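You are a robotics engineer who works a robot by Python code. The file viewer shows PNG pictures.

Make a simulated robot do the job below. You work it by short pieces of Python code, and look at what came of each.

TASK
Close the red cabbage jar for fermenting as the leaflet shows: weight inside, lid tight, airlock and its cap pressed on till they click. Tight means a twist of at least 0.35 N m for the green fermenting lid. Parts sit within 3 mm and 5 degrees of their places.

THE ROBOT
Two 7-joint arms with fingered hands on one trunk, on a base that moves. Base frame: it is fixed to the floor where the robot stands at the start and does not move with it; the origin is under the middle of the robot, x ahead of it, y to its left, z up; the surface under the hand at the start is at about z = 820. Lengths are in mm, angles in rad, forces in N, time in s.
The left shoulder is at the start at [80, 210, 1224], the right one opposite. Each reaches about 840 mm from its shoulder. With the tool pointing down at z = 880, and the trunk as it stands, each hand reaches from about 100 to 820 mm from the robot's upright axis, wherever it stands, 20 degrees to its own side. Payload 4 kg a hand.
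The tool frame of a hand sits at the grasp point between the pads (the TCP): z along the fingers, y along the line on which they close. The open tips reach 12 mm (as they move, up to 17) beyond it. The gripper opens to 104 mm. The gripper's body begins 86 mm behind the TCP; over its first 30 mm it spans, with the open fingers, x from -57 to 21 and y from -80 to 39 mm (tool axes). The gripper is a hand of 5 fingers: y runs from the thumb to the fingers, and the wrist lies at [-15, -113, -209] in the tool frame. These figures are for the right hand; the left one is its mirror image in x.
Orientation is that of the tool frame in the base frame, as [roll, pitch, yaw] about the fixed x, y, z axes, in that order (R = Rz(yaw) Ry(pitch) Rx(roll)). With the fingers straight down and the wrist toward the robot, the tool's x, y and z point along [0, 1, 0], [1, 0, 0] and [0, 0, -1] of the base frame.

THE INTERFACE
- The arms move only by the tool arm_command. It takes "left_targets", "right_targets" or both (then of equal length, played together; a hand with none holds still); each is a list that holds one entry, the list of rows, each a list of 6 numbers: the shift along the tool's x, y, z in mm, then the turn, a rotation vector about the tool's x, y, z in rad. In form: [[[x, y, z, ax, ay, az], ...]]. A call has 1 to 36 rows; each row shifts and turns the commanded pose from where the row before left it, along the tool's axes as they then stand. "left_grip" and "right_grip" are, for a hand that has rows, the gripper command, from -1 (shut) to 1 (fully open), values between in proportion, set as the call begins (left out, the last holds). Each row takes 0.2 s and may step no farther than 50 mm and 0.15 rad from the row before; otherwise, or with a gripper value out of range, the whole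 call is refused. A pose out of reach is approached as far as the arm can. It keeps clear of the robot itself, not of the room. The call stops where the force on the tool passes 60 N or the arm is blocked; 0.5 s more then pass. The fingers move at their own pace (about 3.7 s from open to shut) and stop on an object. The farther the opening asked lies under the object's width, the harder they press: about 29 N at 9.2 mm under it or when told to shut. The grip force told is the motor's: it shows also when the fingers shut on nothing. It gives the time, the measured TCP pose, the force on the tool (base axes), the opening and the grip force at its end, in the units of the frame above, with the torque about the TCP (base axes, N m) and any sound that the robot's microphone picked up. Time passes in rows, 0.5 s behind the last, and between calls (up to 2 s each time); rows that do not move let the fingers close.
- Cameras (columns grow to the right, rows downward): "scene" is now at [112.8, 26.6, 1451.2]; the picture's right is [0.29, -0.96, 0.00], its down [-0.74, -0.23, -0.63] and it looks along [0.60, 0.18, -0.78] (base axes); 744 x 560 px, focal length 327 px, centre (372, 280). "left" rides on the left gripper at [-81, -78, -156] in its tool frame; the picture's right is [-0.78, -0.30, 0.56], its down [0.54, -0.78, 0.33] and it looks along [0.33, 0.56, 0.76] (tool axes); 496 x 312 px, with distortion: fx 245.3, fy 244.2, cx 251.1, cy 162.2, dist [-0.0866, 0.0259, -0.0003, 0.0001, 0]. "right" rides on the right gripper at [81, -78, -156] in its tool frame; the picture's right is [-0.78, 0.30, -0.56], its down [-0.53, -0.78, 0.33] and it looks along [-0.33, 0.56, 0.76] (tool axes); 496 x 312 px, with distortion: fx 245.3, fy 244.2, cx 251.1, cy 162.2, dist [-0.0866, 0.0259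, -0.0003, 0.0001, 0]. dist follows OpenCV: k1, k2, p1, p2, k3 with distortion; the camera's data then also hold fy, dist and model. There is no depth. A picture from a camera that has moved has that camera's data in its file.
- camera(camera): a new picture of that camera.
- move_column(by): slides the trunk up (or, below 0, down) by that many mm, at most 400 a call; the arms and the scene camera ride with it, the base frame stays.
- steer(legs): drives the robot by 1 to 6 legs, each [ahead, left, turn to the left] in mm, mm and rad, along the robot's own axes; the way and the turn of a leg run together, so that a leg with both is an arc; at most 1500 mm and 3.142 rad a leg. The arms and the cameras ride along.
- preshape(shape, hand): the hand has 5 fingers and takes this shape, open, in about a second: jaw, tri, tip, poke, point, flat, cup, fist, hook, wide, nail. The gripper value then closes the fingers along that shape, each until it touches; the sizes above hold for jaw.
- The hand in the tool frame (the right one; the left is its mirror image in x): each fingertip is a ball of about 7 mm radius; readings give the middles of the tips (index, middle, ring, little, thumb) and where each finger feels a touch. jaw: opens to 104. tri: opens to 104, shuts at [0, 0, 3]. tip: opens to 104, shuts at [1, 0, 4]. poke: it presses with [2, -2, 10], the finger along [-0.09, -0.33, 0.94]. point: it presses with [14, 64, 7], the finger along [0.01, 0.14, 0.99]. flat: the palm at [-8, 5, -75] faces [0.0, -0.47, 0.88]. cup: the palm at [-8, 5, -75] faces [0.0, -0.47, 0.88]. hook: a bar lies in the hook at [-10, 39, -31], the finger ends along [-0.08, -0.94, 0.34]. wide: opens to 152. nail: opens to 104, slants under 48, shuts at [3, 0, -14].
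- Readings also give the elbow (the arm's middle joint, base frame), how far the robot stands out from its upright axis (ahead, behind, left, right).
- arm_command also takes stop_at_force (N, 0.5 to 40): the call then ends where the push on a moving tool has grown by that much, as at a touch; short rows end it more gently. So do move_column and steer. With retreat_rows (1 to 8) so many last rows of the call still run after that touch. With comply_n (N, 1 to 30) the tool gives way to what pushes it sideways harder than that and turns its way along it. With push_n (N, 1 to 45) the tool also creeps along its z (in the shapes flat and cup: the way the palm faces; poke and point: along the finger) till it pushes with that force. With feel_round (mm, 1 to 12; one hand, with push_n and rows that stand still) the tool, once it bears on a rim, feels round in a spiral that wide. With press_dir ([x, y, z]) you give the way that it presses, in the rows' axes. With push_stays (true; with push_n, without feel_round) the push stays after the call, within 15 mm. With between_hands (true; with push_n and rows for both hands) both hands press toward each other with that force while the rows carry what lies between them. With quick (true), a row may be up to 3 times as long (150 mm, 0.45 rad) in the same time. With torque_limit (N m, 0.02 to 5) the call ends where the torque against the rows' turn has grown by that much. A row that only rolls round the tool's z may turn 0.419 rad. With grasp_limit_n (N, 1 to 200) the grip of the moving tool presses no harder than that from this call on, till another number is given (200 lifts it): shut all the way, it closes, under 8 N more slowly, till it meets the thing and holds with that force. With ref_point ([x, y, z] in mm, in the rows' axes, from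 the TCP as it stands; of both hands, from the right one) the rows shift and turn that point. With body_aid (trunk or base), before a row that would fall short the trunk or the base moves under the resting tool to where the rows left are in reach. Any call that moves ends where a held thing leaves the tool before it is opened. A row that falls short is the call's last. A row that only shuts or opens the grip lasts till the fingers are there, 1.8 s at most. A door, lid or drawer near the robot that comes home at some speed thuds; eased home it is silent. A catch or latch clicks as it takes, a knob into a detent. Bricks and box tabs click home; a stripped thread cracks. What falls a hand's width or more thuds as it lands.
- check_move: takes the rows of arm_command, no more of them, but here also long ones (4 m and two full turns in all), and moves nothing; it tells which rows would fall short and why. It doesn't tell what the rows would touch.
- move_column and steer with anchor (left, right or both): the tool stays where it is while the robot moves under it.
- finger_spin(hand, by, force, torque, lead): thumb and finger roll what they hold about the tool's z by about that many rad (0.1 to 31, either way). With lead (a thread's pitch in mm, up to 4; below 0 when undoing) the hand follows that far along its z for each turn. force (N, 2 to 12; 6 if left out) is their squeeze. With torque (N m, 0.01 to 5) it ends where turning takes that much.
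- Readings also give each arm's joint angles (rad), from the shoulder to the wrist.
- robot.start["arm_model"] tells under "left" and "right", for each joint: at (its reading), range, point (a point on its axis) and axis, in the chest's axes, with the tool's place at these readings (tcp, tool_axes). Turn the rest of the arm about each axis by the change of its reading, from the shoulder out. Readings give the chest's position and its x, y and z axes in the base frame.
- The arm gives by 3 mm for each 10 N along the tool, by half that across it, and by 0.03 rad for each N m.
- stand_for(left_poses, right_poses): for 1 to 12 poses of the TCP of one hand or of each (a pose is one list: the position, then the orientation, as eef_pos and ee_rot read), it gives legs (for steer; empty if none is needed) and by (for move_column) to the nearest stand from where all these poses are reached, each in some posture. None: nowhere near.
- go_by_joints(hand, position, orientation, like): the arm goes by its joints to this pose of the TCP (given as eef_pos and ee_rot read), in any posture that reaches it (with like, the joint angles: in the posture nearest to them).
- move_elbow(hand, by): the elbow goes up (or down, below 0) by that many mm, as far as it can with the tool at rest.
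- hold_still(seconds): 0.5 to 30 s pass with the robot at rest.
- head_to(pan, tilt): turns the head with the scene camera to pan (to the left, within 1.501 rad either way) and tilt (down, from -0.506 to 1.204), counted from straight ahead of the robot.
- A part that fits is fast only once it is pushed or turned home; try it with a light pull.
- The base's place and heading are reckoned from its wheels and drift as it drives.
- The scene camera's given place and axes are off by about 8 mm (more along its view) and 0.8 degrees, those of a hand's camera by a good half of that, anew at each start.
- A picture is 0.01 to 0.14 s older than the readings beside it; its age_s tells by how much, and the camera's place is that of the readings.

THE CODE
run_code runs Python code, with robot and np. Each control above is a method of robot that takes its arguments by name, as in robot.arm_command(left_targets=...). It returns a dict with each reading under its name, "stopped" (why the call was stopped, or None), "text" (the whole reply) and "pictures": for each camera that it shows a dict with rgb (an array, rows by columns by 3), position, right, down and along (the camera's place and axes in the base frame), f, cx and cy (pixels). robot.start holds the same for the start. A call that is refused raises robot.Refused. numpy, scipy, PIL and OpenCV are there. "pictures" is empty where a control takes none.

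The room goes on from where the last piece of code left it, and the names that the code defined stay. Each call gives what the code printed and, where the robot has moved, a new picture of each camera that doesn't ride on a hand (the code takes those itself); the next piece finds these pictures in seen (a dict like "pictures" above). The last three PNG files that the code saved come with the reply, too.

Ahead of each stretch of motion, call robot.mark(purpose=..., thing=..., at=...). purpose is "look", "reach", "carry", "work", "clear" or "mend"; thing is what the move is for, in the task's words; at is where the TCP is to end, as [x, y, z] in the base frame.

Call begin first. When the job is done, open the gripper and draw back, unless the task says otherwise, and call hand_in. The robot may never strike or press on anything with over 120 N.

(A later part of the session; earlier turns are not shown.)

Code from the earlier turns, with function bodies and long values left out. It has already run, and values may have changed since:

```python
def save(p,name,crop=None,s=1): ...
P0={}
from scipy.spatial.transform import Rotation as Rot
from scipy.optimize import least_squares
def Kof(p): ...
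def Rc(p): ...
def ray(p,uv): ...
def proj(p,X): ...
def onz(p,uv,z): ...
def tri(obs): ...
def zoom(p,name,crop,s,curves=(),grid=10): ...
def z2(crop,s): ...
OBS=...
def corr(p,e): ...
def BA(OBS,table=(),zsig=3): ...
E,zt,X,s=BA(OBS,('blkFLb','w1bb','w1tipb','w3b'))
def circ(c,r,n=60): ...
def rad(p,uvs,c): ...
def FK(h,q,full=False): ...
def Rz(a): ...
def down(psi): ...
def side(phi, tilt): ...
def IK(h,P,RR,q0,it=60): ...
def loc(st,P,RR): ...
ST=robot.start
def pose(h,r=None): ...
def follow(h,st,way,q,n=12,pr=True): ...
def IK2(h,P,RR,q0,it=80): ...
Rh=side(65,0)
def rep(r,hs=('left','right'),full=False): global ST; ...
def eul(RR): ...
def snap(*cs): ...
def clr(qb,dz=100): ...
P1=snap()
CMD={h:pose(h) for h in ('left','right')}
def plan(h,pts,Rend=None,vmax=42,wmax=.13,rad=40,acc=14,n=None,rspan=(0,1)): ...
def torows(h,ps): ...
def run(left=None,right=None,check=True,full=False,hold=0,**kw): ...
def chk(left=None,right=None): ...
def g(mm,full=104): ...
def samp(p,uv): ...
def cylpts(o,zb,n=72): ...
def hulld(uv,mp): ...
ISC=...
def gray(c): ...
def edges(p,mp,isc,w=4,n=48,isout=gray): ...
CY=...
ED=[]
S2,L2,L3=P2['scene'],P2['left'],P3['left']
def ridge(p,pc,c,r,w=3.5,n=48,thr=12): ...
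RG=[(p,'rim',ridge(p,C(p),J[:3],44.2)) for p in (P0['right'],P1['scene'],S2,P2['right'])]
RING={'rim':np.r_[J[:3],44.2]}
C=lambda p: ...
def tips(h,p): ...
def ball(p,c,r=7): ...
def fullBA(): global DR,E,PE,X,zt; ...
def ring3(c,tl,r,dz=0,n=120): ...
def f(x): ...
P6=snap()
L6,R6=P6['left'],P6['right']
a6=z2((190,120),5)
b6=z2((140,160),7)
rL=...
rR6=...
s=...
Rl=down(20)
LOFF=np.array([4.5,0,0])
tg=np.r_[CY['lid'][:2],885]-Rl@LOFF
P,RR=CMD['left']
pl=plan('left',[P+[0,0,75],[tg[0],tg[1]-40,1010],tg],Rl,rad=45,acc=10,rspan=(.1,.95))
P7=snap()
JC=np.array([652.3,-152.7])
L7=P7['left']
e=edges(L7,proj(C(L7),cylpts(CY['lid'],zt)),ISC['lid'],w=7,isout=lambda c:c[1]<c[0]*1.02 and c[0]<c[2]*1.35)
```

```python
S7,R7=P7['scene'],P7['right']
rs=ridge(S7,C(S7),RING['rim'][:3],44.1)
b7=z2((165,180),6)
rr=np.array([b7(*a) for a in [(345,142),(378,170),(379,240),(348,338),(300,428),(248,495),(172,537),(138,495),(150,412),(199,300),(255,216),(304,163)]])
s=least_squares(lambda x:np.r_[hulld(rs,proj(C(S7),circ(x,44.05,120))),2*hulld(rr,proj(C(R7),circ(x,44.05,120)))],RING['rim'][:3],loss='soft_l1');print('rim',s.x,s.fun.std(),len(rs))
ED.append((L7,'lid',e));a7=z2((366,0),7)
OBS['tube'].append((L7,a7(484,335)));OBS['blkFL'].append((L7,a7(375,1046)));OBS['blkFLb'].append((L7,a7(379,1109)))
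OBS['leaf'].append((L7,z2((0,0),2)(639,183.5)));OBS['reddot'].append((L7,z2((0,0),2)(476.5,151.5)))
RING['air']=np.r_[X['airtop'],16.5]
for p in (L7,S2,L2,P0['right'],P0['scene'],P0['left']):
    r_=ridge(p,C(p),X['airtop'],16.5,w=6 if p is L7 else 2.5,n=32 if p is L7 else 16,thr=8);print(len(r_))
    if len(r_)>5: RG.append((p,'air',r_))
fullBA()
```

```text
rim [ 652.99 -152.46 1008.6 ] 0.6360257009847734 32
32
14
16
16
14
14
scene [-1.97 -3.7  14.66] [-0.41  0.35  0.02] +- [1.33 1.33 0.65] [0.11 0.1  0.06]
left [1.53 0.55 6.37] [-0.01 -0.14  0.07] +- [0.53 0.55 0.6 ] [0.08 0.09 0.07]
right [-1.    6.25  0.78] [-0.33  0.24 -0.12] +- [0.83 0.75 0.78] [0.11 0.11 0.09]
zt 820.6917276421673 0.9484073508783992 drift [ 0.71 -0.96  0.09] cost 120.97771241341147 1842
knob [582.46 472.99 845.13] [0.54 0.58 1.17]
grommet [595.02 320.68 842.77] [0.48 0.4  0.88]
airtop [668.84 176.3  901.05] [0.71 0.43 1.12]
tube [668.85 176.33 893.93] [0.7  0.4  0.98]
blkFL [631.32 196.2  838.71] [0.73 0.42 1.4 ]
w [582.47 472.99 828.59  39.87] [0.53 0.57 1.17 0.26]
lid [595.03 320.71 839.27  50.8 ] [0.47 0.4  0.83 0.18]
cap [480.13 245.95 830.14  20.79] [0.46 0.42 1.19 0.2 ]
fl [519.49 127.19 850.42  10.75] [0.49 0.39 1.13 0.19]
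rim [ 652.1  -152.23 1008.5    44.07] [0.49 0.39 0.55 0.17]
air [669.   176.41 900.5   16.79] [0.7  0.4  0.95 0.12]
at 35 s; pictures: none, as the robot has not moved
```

```python
JC=np.array([652.4,-152.6]);PH=np.r_[JC,919]+Rh[:,2]*1.5
robot.mark(purpose='reach',thing='red cabbage jar',at=PH.tolist())
rep(robot.preshape(shape='wide',hand='right'),('right',));print(ST['right_fingertips'])
CMD['right']=(np.array([596.5,-277.8,1040.0]),Rh)
tg=np.r_[595,320.6,835.5]-Rl@LOFF
pr=plan('right',[PH-Rh[:,2]*70+[0,0,5],PH],Rh,vmax=22,acc=5,rad=50)
pl=plan('left',[tg+[0,0,20],tg],Rl,n=len(pr),rad=10)
chk(pl,pr)
robot.mark(purpose='reach',thing='green fermenting lid and red cabbage jar',at=tg.tolist())
run(pl,pr,left_grip=g(124,152),right_grip=1,full=True)
P8=snap()
save(P8['left'],'a.png',None,2);save(P8['right'],'b.png',None,2)
```

```text
t 35.6 stopped None {}
  right [595.6, -277.6, 1040.4] [1.389, -1.569, 2.892] F [0.6, -0.9, 0.0] T [0.0, 0.0, -0.03] open 150.1 0.0 q [1.011, -0.066, -0.065, 1.569, 1.576, -1.44, -0.07]
[[5.6, 82.0, -13.2], [-11.1, 81.0, -11.8], [-28.2, 78.7, -12.4], [-44.8, 74.3, -34.3], [0.0, -82.5, -15.3]]
every row is in reach
left fingertips at the last pose, as now bent (base frame): [[677.0, 339.0, 849.0], [672.0, 354.0, 848.0], [667.0, 371.0, 852.0], [655.0, 386.0, 873.0], [518.0, 287.0, 850.0]]
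right fingertips at the last pose, as now bent (base frame): [[722.0, -197.0, 925.0], [723.0, -196.0, 908.0], [719.0, -196.0, 891.0], [706.0, -213.0, 874.0], [571.0, -130.0, 918.0]]
t: 39.1
left_eef_pos: [597.3, 315.4, 834.6]
left_ee_rot: [3.14, -0.005, 1.915]
left_ft_force: [-1.2, -0.3, 0.0]
left_torque: [-0.01, -0.02, 0.0]
left_opening: 126.5
left_finger_force: 0.0
left_shape: wide
left_fingertips: [[-6.0, 66.9, -3.8], [10.9, 68.1, -1.6], [28.2, 68.6, -5.1], [42.9, 65.5, -26.0], [-0.4, -70.2, -4.4]]
left_joint angles: [1.45, -0.213, -0.934, 1.672, -0.038, -0.909, -0.229]
left_elbow: [226.5, 137.0, 1032.5]
right_eef_pos: [650.4, -152.8, 919.2]
right_ee_rot: [-0.031, -1.57, -1.97]
right_ft_force: [-5.8, -2.9, 1.0]
right_torque: [-0.01, 0.04, 0.12]
right_opening: 152.2
right_finger_force: 0.0
right_shape: wide
right_fingertips: [[6.0, 82.4, -15.0], [-11.7, 82.9, -13.6], [-27.8, 82.9, -16.9], [-45.0, 77.1, -37.8], [0.1, -83.7, -14.9]]
right_touch: [-, -, -, -, [-2.2, -48.1, -36.4]]
right_joint angles: [0.801, -0.101, -0.349, 1.18, 1.866, -1.014, -0.585]
right_elbow: [210.8, -178.3, 1029.8]
left joints allow a turn about the tool's z of: [3.491, -0.698]
right joints allow a turn about the tool's z of: [2.967, -1.047]
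trunk travel left (down, up): [-698.0, 142.0]
robot x, y, heading: [176.6, -0.8, 0.003]
stands out: [559.0, 270.0, 387.0, 356.0]
chest position: [172.2, -1.6, 1323.1]
chest axes: [[1.0, 0.0005, -0.0005], [-0.0005, 1.0, 0.0005], [0.0005, -0.0005, 1.0]]
head pan, tilt: [0.297, 0.885]
  err left [ 0.76 -0.97 -0.9 ] [ 0.3   0.01 -0.28]
  err right [-2.63 -1.56  0.2 ] [ 0.04 -0.02  0.35]
at 39 s; pictures: scene, a.png, b.png
```

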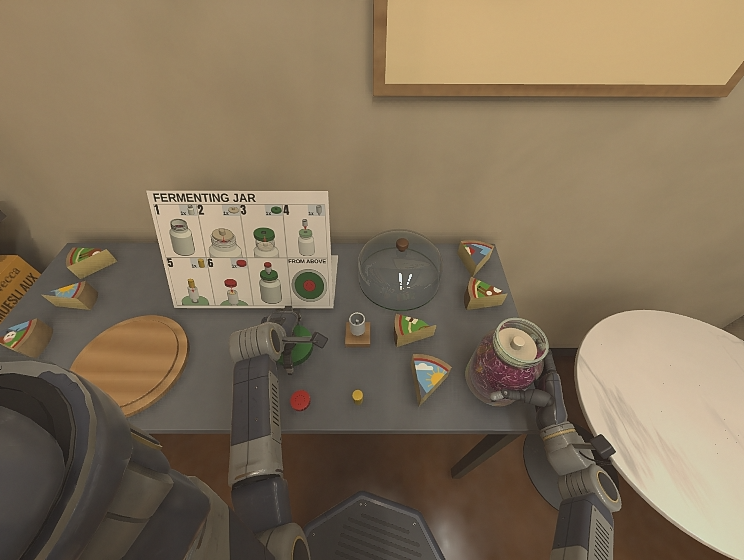

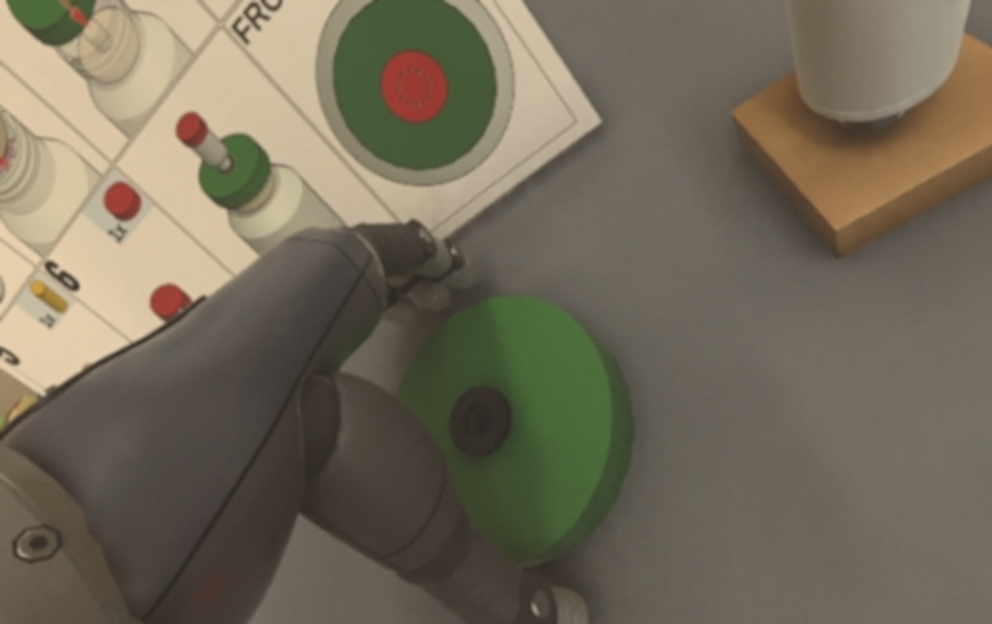

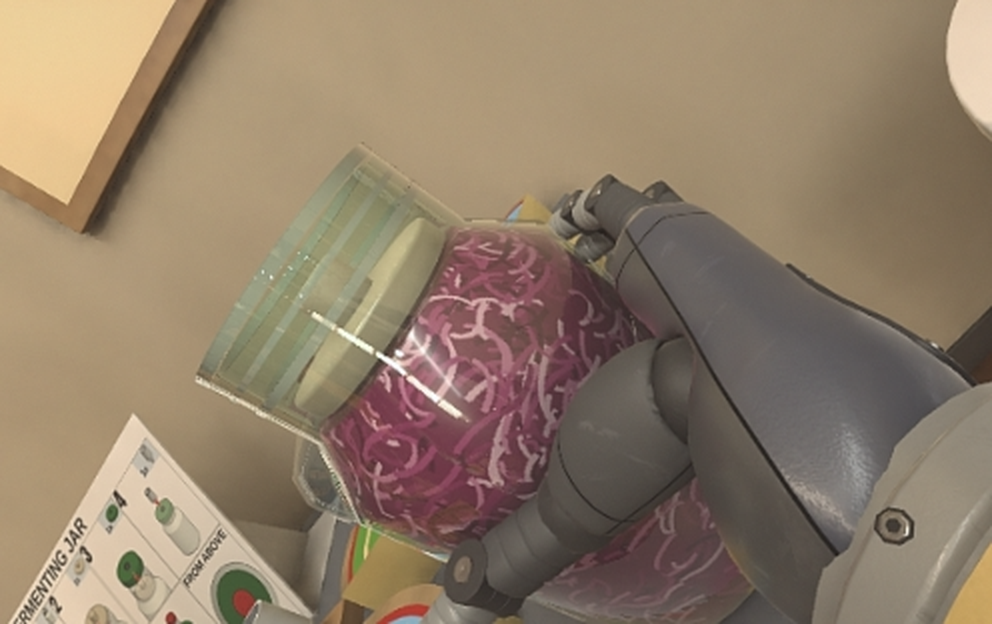

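```python
CMD['right']=(np.array([652,-152.1,919.]),CMD['right'][1])
robot.mark(purpose='reach',thing='green fermenting lid and red cabbage jar',at=tg.tolist())
run([],plan('right',[[644.5,-150,919]],Rh,n=4),left_grip=-1,grasp_limit_n=200,hold=4)
print(ST['left_fingertips'])
robot.mark(purpose='reach',thing='red cabbage jar',at=[644.5,-150,919])
run(None,[],right_grip=-1,grasp_limit_n=16,hold=1,full=True)
P9=snap()
save(P9['left'],'a.png',None,2);zoom(P9['right'],'b.png',(80,55,300,285),4,[proj(C(P9['right']),circ(np.r_[JC,z],r)) for z,r in [(1008.5,46.5),(972,39)]])
```

```text
t 41.7 stopped None {'left_mean force': [-0.17, -0.32, 3.06], 'left_touch': [[-5.6, 48.3, -2.4], [11.0, 49.9, 3.6], [24.8, 47.1, 0.1], None, [0.2, -49.3, -1.6]], 'right_mean force': [-0.1, -0.26, -0.03], "left joints allow a turn about the tool's z of": [3.491, -0.698], "right joints allow a turn about the tool's z of": [3.142, -1.222]}
  left [597.1, 315.5, 837.4] [3.138, -0.003, 1.917] F [-0.3, 0.6, 2.6] T [-0.03, -0.03, -0.01] open 95.9 28.9 q [1.45, -0.215, -0.93, 1.679, -0.035, -0.911, -0.23]
  right [644.8, -147.3, 919.5] [-2.844, -1.567, 0.834] F [-0.5, -1.3, 0.1] T [0.0, -0.01, -0.02] open 152.2 0.1 q [0.803, -0.136, -0.34, 1.21, 1.855, -1.011, -0.586]
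  err left [ 0.26 -0.48  2.26] [ 0.11 -0.14 -0.05]
  err right [0.3 2.7 0.5] [-0.16  0.15 -0.16]
[[-6.5, 55.1, 3.6], [11.2, 54.0, 4.2], [28.6, 50.4, -0.5], [43.4, 50.8, -16.2], [-0.3, -55.8, 2.6]]
t: 44.3
left_eef_pos: [597.3, 315.6, 837.3]
left_ee_rot: [3.138, -0.005, 1.917]
left_ft_force: [-0.1, 0.6, 3.2]
left_mean force: [0.65, 0.35, 3.33]
left_torque: [-0.02, 0.0, 0.01]
left_opening: 95.9
left_finger_force: 29.3
left_shape: wide
left_fingertips: [[-5.7, 54.6, 5.2], [11.2, 54.0, 4.2], [26.7, 51.1, 1.6], [43.4, 50.8, -16.2], [-0.3, -55.8, 2.6]]
left_touch: [[-6.8, 47.8, -3.0], [11.2, 49.8, 4.3], [24.8, 47.2, -0.6], -, [0.9, -50.4, -2.6]]
left_joint angles: [1.45, -0.215, -0.93, 1.679, -0.037, -0.911, -0.23]
left_elbow: [226.5, 137.0, 1032.5]
right_eef_pos: [646.4, -150.6, 917.9]
right_ee_rot: [3.043, -1.565, 1.229]
right_ft_force: [2.6, -3.0, -0.4]
right_mean force: [1.56, -1.72, -0.11]
right_torque: [-0.11, -0.07, 0.05]
right_opening: 133.6
right_finger_force: 5.6
right_shape: wide
right_fingertips: [[5.9, 72.4, -7.2], [-10.7, 74.1, -4.9], [-27.7, 74.6, -8.4], [-43.8, 70.7, -30.3], [-0.1, -67.4, -4.0]]
right_touch: [[7.0, 61.1, -25.6], [-11.1, 67.4, -3.7], -, [-44.8, 49.1, -43.2], [-2.5, -46.6, -31.2]]
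right_joint angles: [0.803, -0.133, -0.339, 1.21, 1.855, -1.012, -0.588]
right_elbow: [204.6, -172.6, 1029.8]
right joints allow a turn about the tool's z of: [3.142, -1.222]
trunk travel left (down, up): [-698.0, 142.0]
robot x, y, heading: [176.7, -0.7, 0.003]
stands out: [548.0, 270.0, 382.0, 351.0]
chest position: [172.7, -1.2, 1323.4]
chest axes: [[1.0, 0.0007, -0.0018], [-0.0007, 1.0, 0.0007], [0.0018, -0.0007, 1.0]]
head pan, tilt: [0.297, 0.885]
  err right [ 1.6 -3.3 -1.6] [-0.15 -0.04 -0.07]
at 44 s; pictures: scene, a.png, b.png
```

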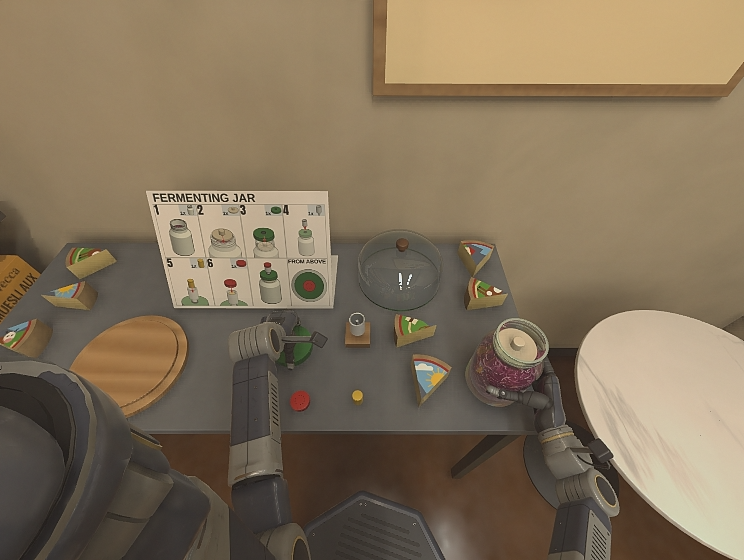

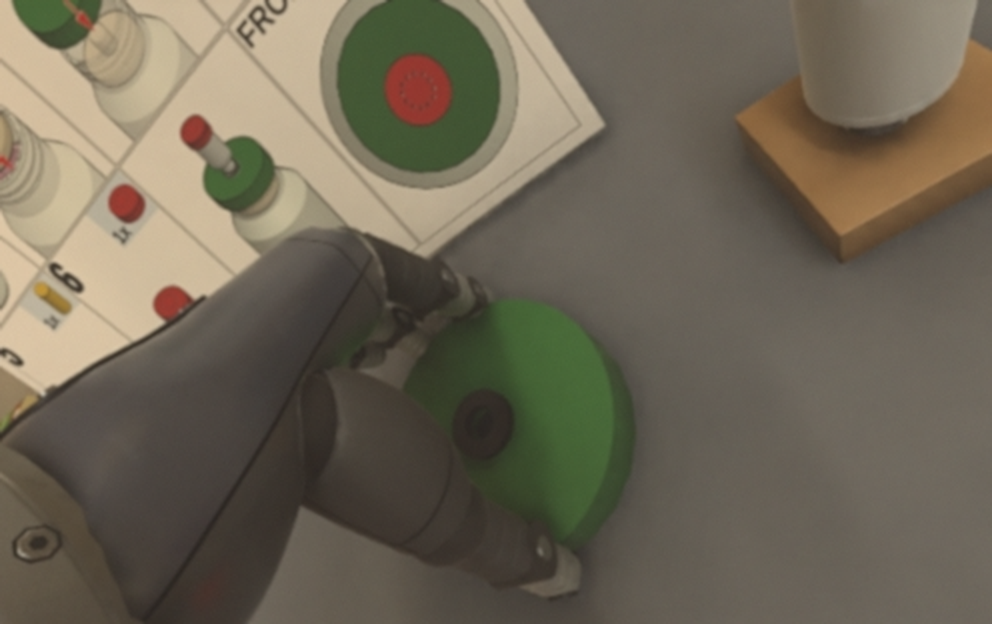

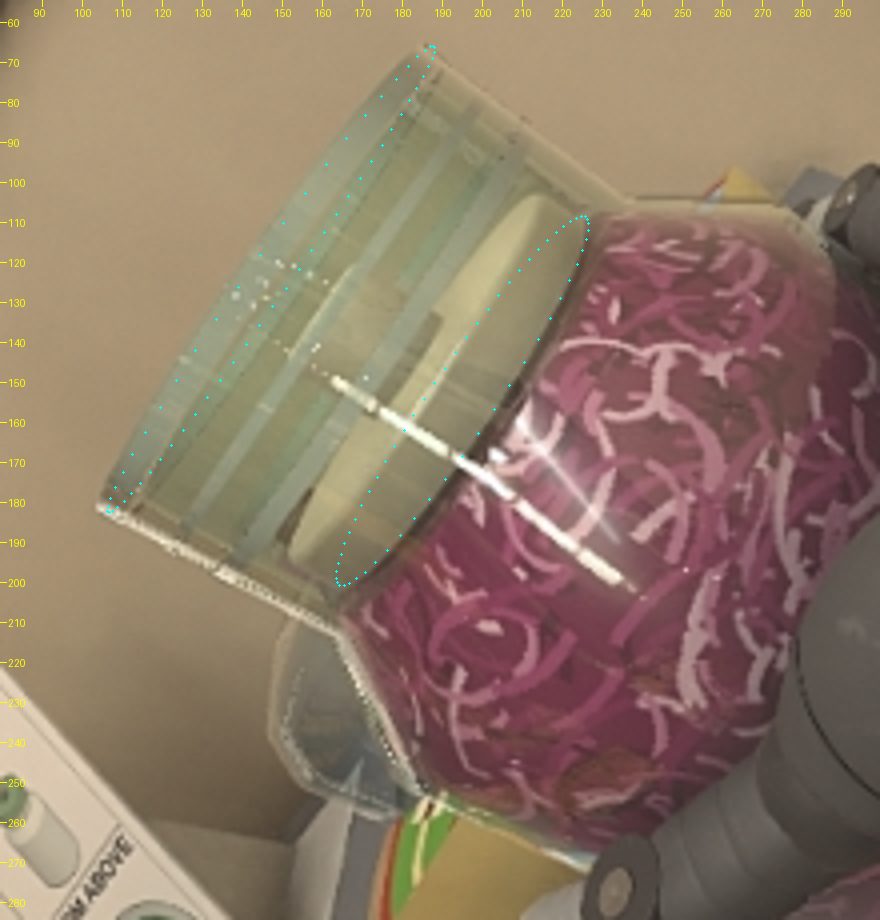

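```python
Rj=down(40)
CMD['left']=(np.array([597.0,315.7,836.0]),CMD['left'][1])
tg=np.r_[JC,1037]-Rj@LOFF
pl=plan('left',[[597,315.7,940],[615,130,1075],[tg[0],tg[1],1075],tg],Rj,vmax=40,rad=70,acc=9,rspan=(.08,.9))
chk(pl)
robot.mark(purpose='carry',thing='green fermenting lid',at=[tg[0],tg[1],1016])
run(pl,full=True,hold=2)
P10=snap()
save(P10['left'],'a.png',None,2);save(P10['right'],'b.png',None,2)
```

```text
every row is in reach
left fingertips at the last pose, as now bent (base frame): [[702.0, -124.0, 1033.0], [691.0, -112.0, 1033.0], [678.0, -102.0, 1036.0], [668.0, -89.0, 1053.0], [613.0, -191.0, 1035.0]]
t: 50.5
left_eef_pos: [656.2, -155.1, 1037.3]
left_ee_rot: [-3.139, 0.0, 2.272]
left_ft_force: [-0.8, 0.6, -0.2]
left_mean force: [-0.01, 0.03, -0.72]
left_torque: [0.0, -0.01, -0.01]
left_opening: 96.5
left_finger_force: 29.0
left_shape: wide
left_fingertips: [[-6.3, 53.9, 4.7], [11.8, 54.6, 4.7], [26.7, 51.1, 1.6], [43.4, 50.8, -16.2], [0.9, -56.0, 2.0]]
left_touch: [[-5.2, 47.6, -0.6], [9.7, 50.5, 5.1], [24.7, 47.0, 1.4], -, [1.2, -51.2, -1.7]]
left_joint angles: [-1.033, 1.011, 0.206, 0.853, -0.843, -1.792, 1.403]
left_elbow: [372.7, -2.0, 1146.2]
right_eef_pos: [647.1, -152.5, 919.0]
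right_ee_rot: [2.999, -1.567, 1.273]
right_ft_force: [2.9, -4.6, 0.8]
right_mean force: [3.28, -3.67, -0.06]
right_torque: [-0.08, -0.06, 0.02]
right_opening: 130.7
right_finger_force: 5.1
right_shape: wide
right_fingertips: [[6.0, 72.9, -6.4], [-11.5, 73.1, -5.4], [-27.7, 74.6, -8.4], [-44.5, 69.2, -29.0], [0.5, -67.0, -3.0]]
right_touch: [[7.3, 59.5, -24.6], [-11.3, 67.3, -2.3], -, [-45.1, 47.9, -42.3], [-1.8, -47.6, -28.3]]
right_joint angles: [0.805, -0.136, -0.337, 1.213, 1.854, -1.012, -0.586]
right_elbow: [205.0, -174.2, 1026.2]
left joints allow a turn about the tool's z of: [3.142, -0.524]
trunk travel left (down, up): [-698.0, 142.0]
robot x, y, heading: [176.7, -0.7, 0.003]
stands out: [548.0, 270.0, 297.0, 352.0]
chest position: [174.0, -2.8, 1322.7]
chest axes: [[1.0, 0.0007, -0.0025], [-0.0007, 1.0, 0.0018], [0.0025, -0.0018, 1.0]]
head pan, tilt: [0.297, 0.885]
  err left [0.91 0.95 0.3 ] [-0.1   0.11  0.18]
at 51 s; pictures: scene, a.png, b.png
```

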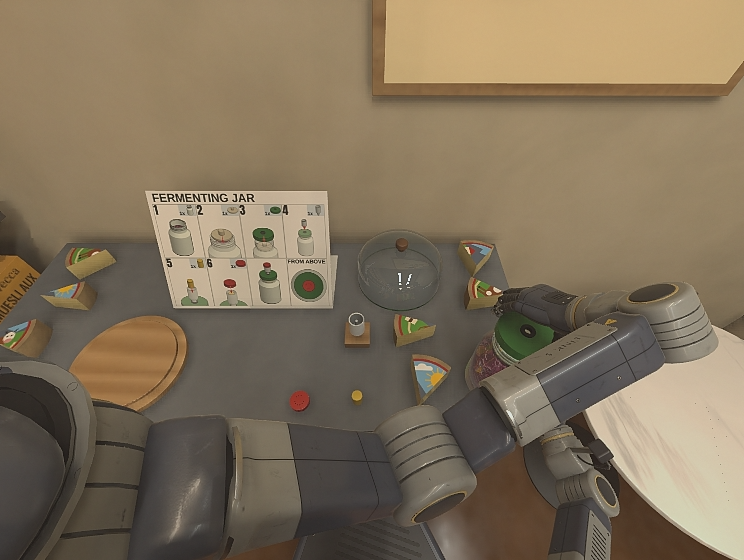

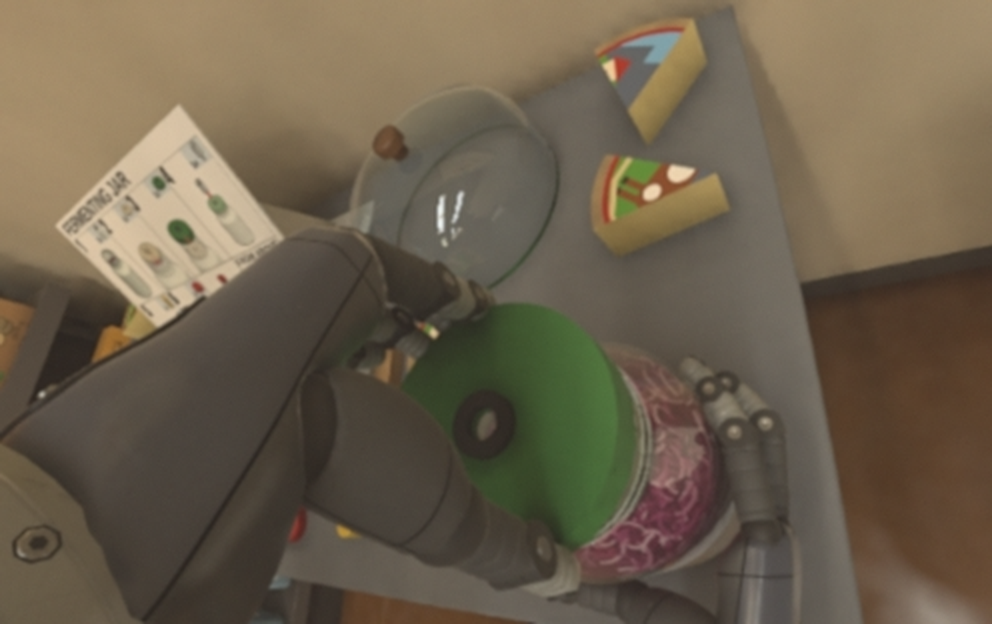

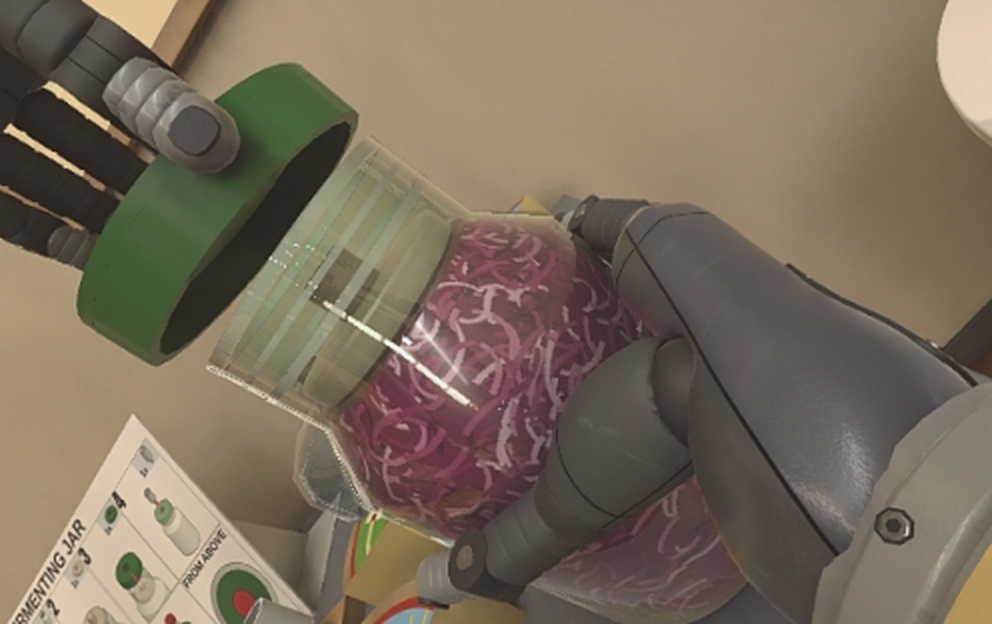

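```python
L10,R10,S10=P10['left'],P10['right'],P10['scene']
def cyl3(c,tl,r,h): return np.r_[ring3(c,tl,r),ring3(c,tl,r,-h)]
notgreen=lambda c:c[1]<c[0]*1.02 and c.mean()>65
isgreen=lambda c:c[1]>c[0]*1.08 and c[1]>c[2]*1.3
P,RR=pose('left');c0=P+RR@[4.5,0,-2]
eL=edges(L10,proj(C(L10),cyl3(c0,[0,0],50.5,18.5)),isgreen,w=6,isout=notgreen,n=60)
eR=edges(R10,proj(C(R10),cyl3(c0,[0,0],50.5,18.5)),isgreen,w=7,isout=notgreen,n=80)
zoom(L10,'a.png',(190,140,380,300),6,[eL,proj(C(L10),circ(np.r_[JC,1008.5],46.7))])
zoom(R10,'b.png',(25,20,250,225),5,[eR,proj(C(R10),circ(np.r_[JC,1008.5],46.7))])
zoom(S10,'c.png',(470,290,570,380),9,[proj(C(S10),circ(c0,50.5)),proj(C(S10),circ(c0+[0,0,3],13))])
```

```text
at 51 s; pictures: a.png, b.png, c.png
```

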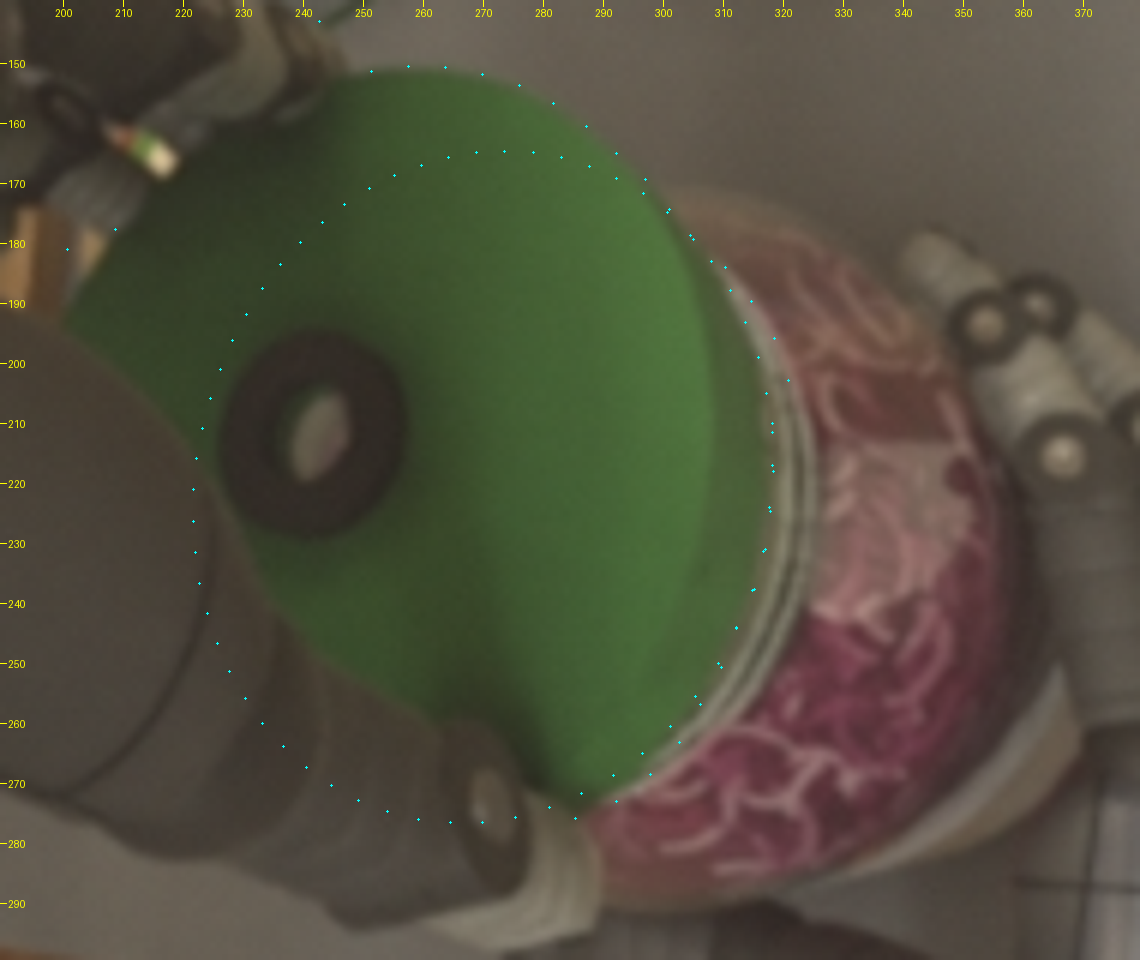

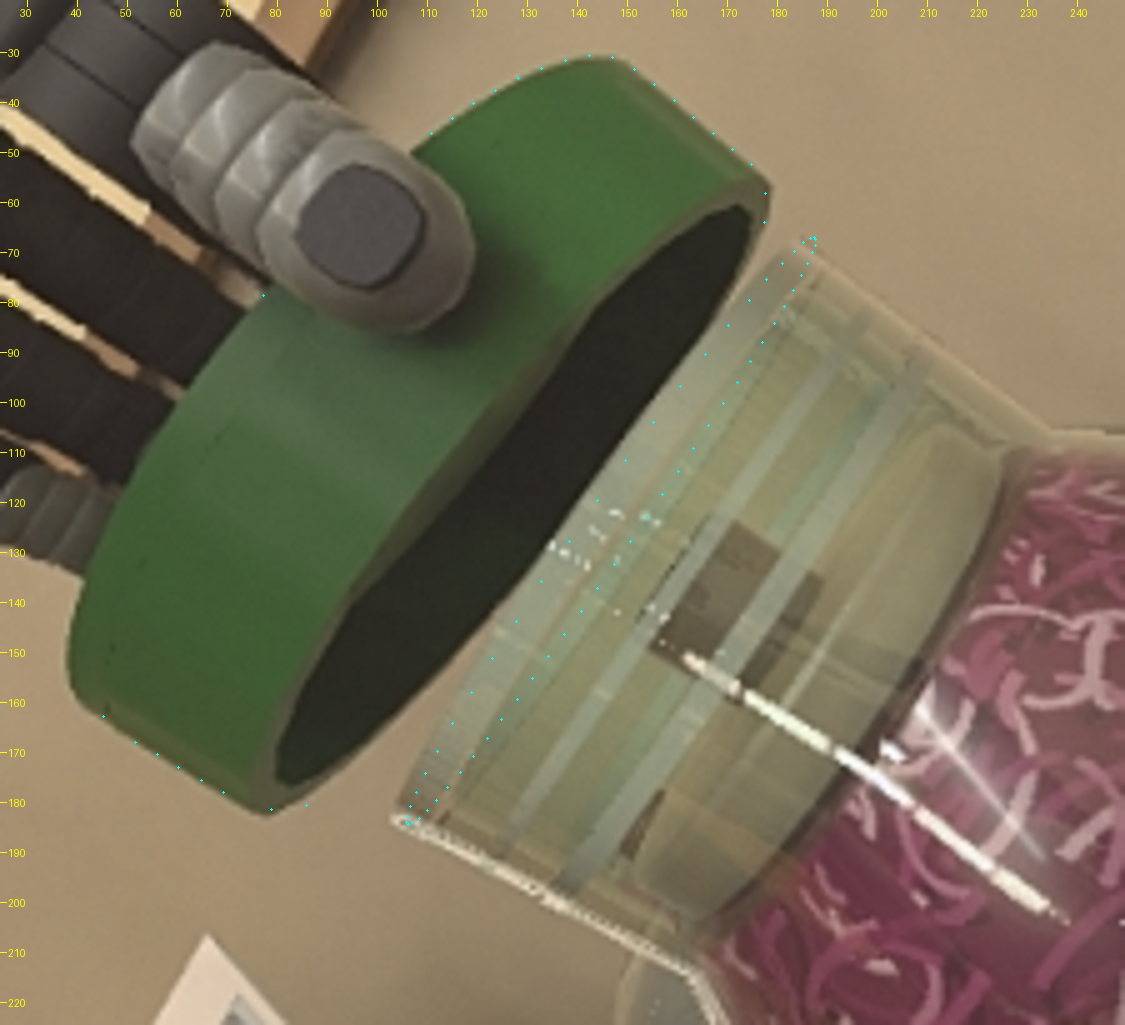

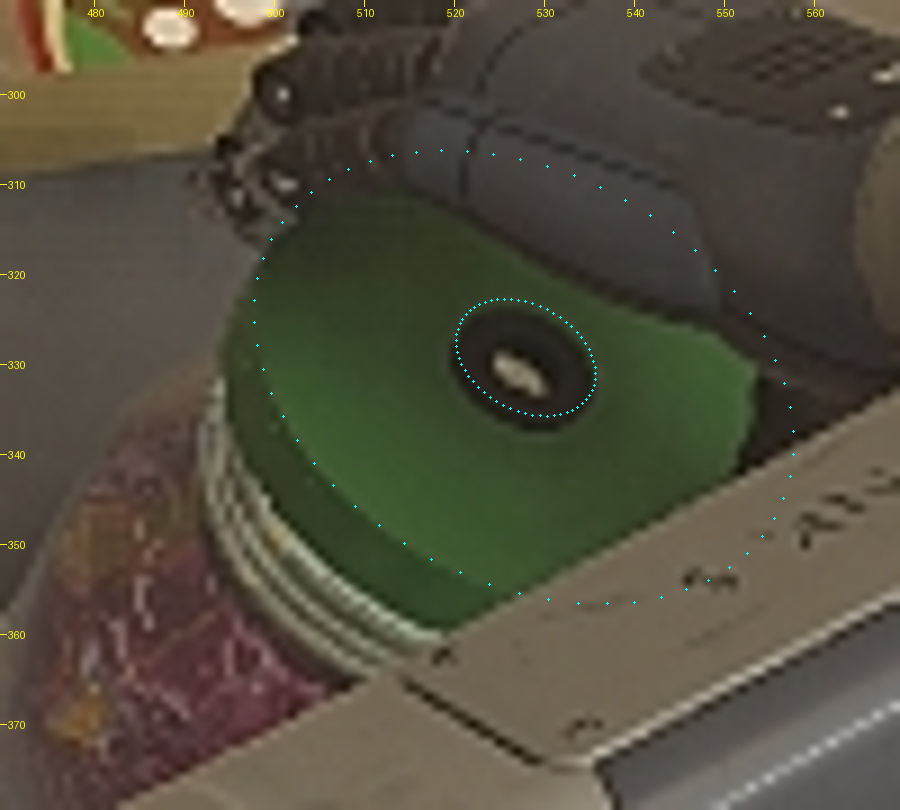

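```python
aA=z2((190,140),6);bA=z2((25,20),5)
pts=lambda fn,l:np.array([fn(*a) for a in l])
tR=pts(bA,[(430,135),(520,79),(590,57),(250,306),(180,400),(110,515),(80,590),(67,660)])
sR=pts(bA,[(655,85),(733,150),(135,740),(200,779)])
bR=pts(bA,[(772,190),(755,245),(680,372),(590,498),(500,613),(400,722),(330,782),(266,815),(258,765),(300,662),(380,540),(480,408),(580,300),(660,229),(730,186)])
tL=pts(aA,[(370,72),(445,69),(520,87),(670,230),(710,360),(710,490),(672,640),(110,235),(75,295)])
bL=pts(aA,[(765,395),(771,470),(764,552),(735,628),(693,695),(640,753)])
cl,cr=C(L10),C(R10)
def f(x):
    c,tl,r,th=x[:3],x[3:5],x[5],x[6];k=ring3(c,tl,0,2.0)[0]
    return np.r_[hulld(tL,proj(cl,ring3(c,tl,r))),hulld(bL,proj(cl,ring3(c,tl,r,-th))),hulld(tR,proj(cr,ring3(c,tl,r))),hulld(bR,proj(cr,ring3(c,tl,r,-th))),hulld(sR,proj(cr,cyl3(c,tl,r,th))),proj(cl,k)[0]-aA(313,434)]
s=least_squares(f,np.r_[c0,0,0,50.5,18.5],x_scale='jac');LID=s.x;print(s.x,np.degrees(s.x[3:5]),s.fun.std());print('in tool',RR.T@(LID[:3]-P))
nR=pts(bA,[(830,250),(930,325),(1040,415),(395,826),(540,905),(680,975)])
bodyL=pts(aA,[(720,188),(830,236),(920,330),(985,460),(1000,590),(960,730),(860,850),(740,905),(650,912)])
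def f(x): return np.r_[hulld(nR,proj(cr,cyl3([x[0],x[1],1012],[0,0],x[2],50))),hulld(bodyL,proj(cl,circ([x[0],x[1],x[3]],62,120))),(x[2]-47.3)*2]
s=least_squares(f,np.r_[JC,47,942]);print(s.x,s.fun)
```

```text
[ 650.88 -152.12 1039.37    0.03    0.06   50.92   19.94] [1.66 3.45] 0.704653583816726
in tool [ 5.71 -2.15 -2.07]
[ 651.29 -152.24   46.74  948.89] [ 0.75  0.37 -0.32 -0.48 -0.75 -0.99 -0.4  -1.43 -2.51 -1.3   0.05  0.44  0.33 -0.38 -0.86 -1.11]
at 51 s; pictures: none, as the robot has not moved
```

```python
Pm,Rm_=pose('left');cT=Rm_.T@(LID[:3]-Pm)
P,RR=CMD['left'];c=P+RR@cT
pl=[]
for t in (.3,.7,1):
    r=Rot.from_rotvec(-t*np.r_[LID[3:5],0]).as_matrix()@RR
    pl.append((c+t*np.array([.7,-.2,-7])-r@cT,r))
run(pl)
P11=snap('left','right');L11,R11=P11['left'],P11['right']
P,RR=pose('left');c0=P+RR@cT;print(c0)
zoom(R11,'b.png',(25,20,250,225),5,[proj(C(R11),cyl3(c0,[0,0],50.9,19.9))[::2],proj(C(R11),circ(np.r_[JC,1008.5],46.7))])
zoom(L11,'a.png',(190,140,380,300),6,[proj(C(L11),cyl3(c0,[0,0],50.9,19.9))[::2],proj(C(L11),circ(np.r_[JC,948],62))])
```

```text
t 51.5 stopped None {'left_touch': [[-4.7, 48.4, -0.9], [9.3, 50.2, 5.3], [24.9, 47.1, 1.6], None, [1.5, -50.1, -2.0]], 'right_touch': [[8.1, 59.9, -25.1], [-11.3, 67.5, -2.4], None, [-45.1, 48.5, -42.8], [-1.9, -47.4, -29.7]], "left joints allow a turn about the tool's z of": [3.316, -0.698]}
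  left [656.8, -155.9, 1030.6] [3.114, 0.062, 2.271] F [0.6, 0.1, -0.6] T [0.0, 0.0, -0.03] open 96.5 28.5 q [-1.047, 0.951, 0.194, 0.918, -0.853, -1.754, 1.442]
  err left [0.33 0.02 0.07] [-0.  -0.1  0.1]
[ 651.36 -152.87 1032.25]
at 51 s; pictures: scene, b.png, a.png
```

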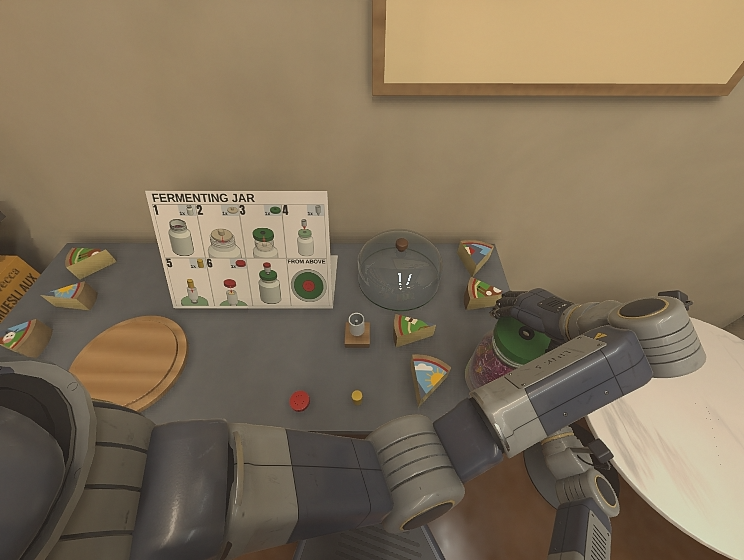

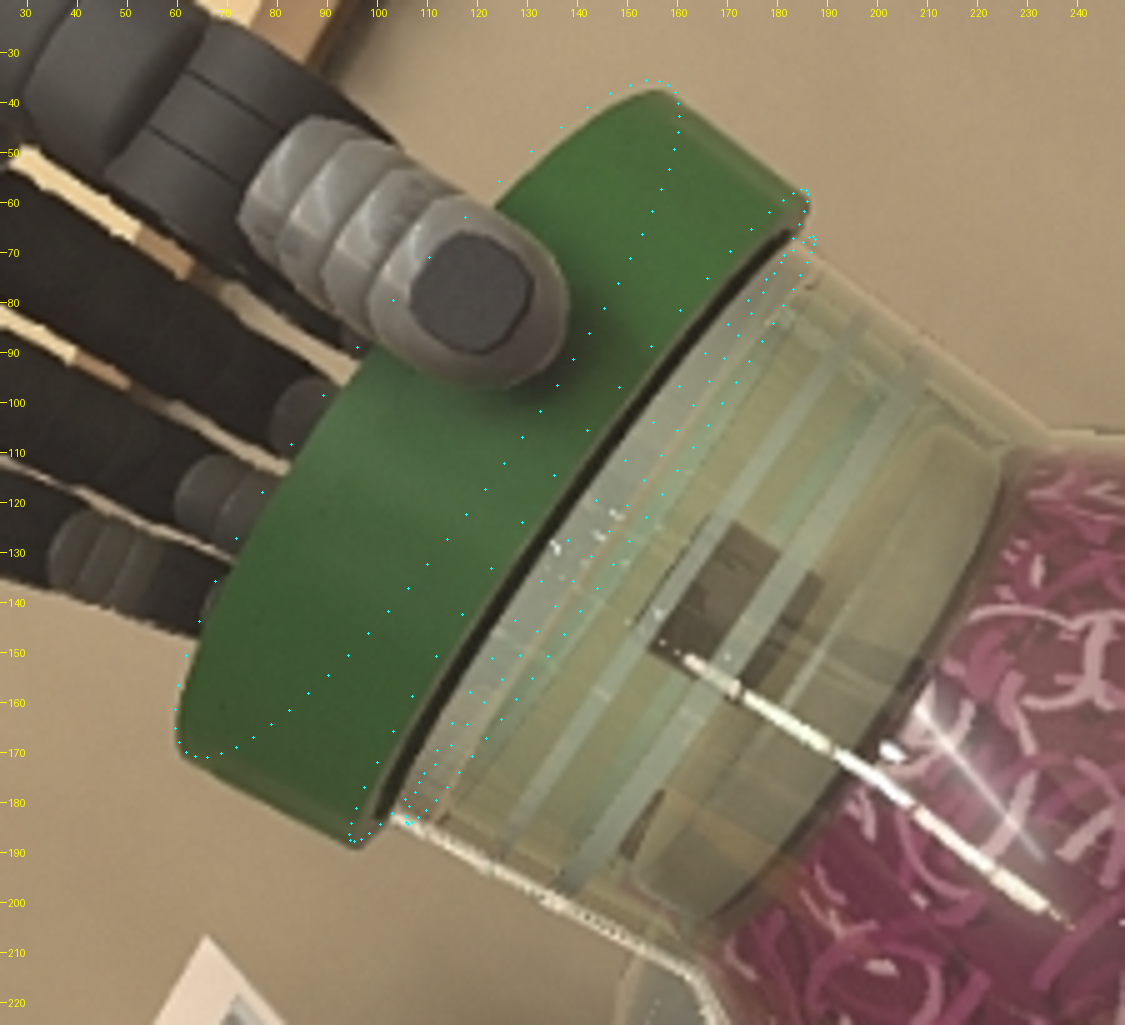

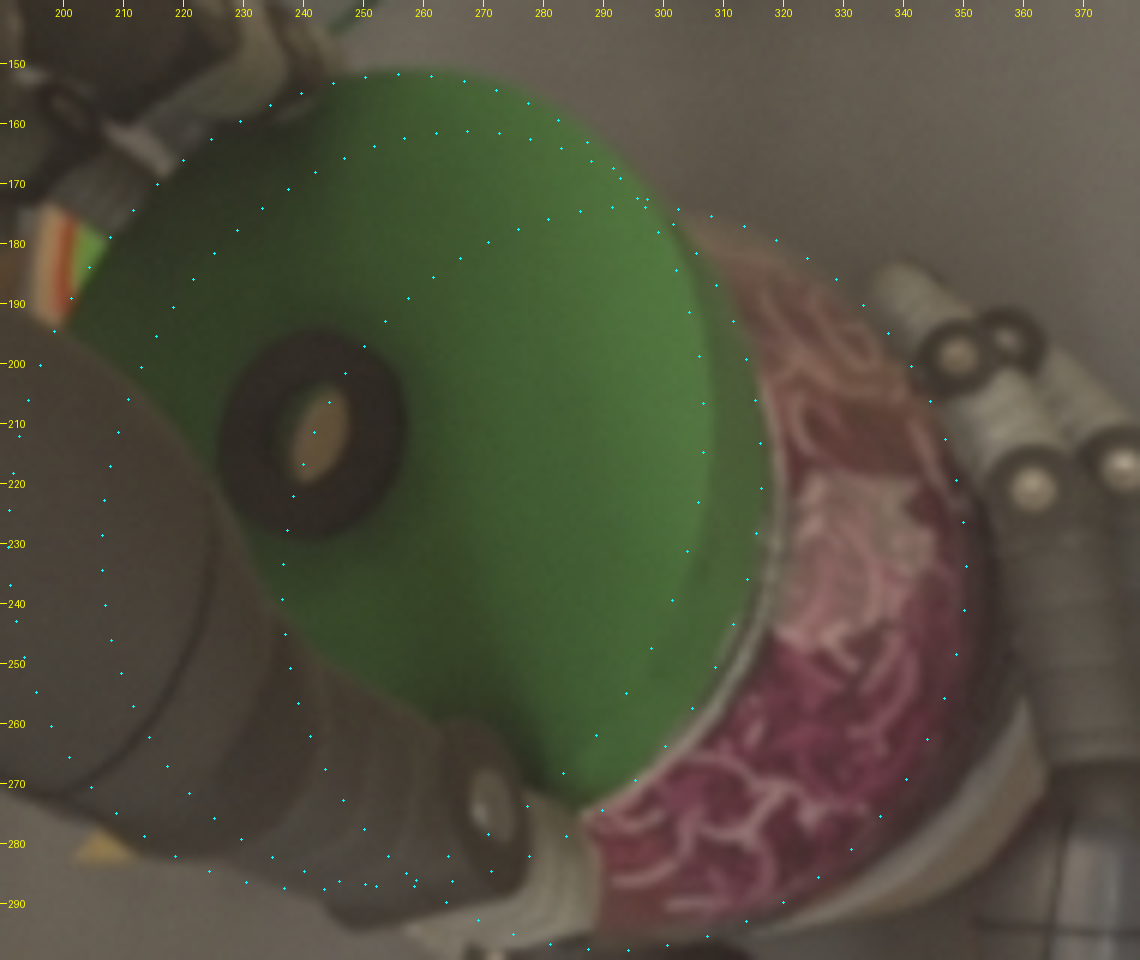

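```python
P,RR=CMD['left']
run([(P+[0,0,-z],RR) for z in np.arange(2.5,23,2.5)],stop_at_force=7,full=True)
P12=snap('left','right');L12,R12=P12['left'],P12['right']
P,RR=pose('left');c0=P+RR@cT;print(c0)
zoom(R12,'b.png',(25,20,250,225),5,[proj(C(R12),cyl3(c0,[0,0],50.9,19.9))[::2]])
```

```text
t: 53.5
left_eef_pos: [655.0, -155.9, 1020.3]
left_ee_rot: [3.114, 0.062, 2.272]
left_ft_force: [-2.2, 0.2, 0.8]
left_torque: [-0.06, 0.08, 0.07]
left_opening: 96.5
left_finger_force: 29.2
left_shape: wide
left_fingertips: [[-6.3, 53.9, 4.7], [11.8, 54.6, 4.7], [28.3, 50.8, 0.9], [43.4, 50.8, -16.2], [0.2, -55.9, 3.2]]
left_touch: [[-4.8, 47.9, -0.4], [11.3, 49.7, 5.8], [25.0, 46.8, 1.3], -, [1.0, -50.8, -1.8]]
left_joint angles: [-1.045, 0.937, 0.195, 0.908, -0.846, -1.737, 1.461]
left_elbow: [362.7, 9.3, 1129.5]
right_eef_pos: [646.7, -152.0, 919.2]
right_ee_rot: [-3.036, -1.567, 1.025]
right_ft_force: [0.8, -1.8, -0.5]
right_torque: [-0.01, -0.04, -0.05]
right_opening: 130.4
right_finger_force: 4.8
right_shape: wide
right_fingertips: [[6.2, 72.2, -6.0], [-10.9, 71.8, -3.9], [-27.7, 74.6, -8.4], [-42.9, 69.1, -29.3], [1.3, -67.6, -3.8]]
right_touch: [[7.6, 60.4, -22.2], [-10.9, 65.9, -2.9], -, -, [-2.0, -47.7, -31.6]]
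right_joint angles: [0.803, -0.134, -0.339, 1.211, 1.854, -1.012, -0.583]
right_elbow: [207.8, -169.4, 1027.5]
left joints allow a turn about the tool's z of: [3.316, -0.698]
trunk travel left (down, up): [-698.0, 142.0]
robot x, y, heading: [176.6, -0.7, 0.003]
stands out: [548.0, 270.0, 299.0, 352.0]
chest position: [172.7, -2.2, 1322.3]
chest axes: [[1.0, 0.0008, -0.0015], [-0.0008, 1.0, 0.0013], [0.0015, -0.0013, 1.0]]
head pan, tilt: [0.297, 0.885]
stopped in row 8 (left hand): the force on the tool changed by as much as was asked; the commanded pose now lies on the row's line, as far along as the tool got
  err left [-1.6   0.01 12.24] [-0.   -0.06  0.12]
[ 649.56 -152.88 1021.95]
at 54 s; pictures: scene, b.png
```

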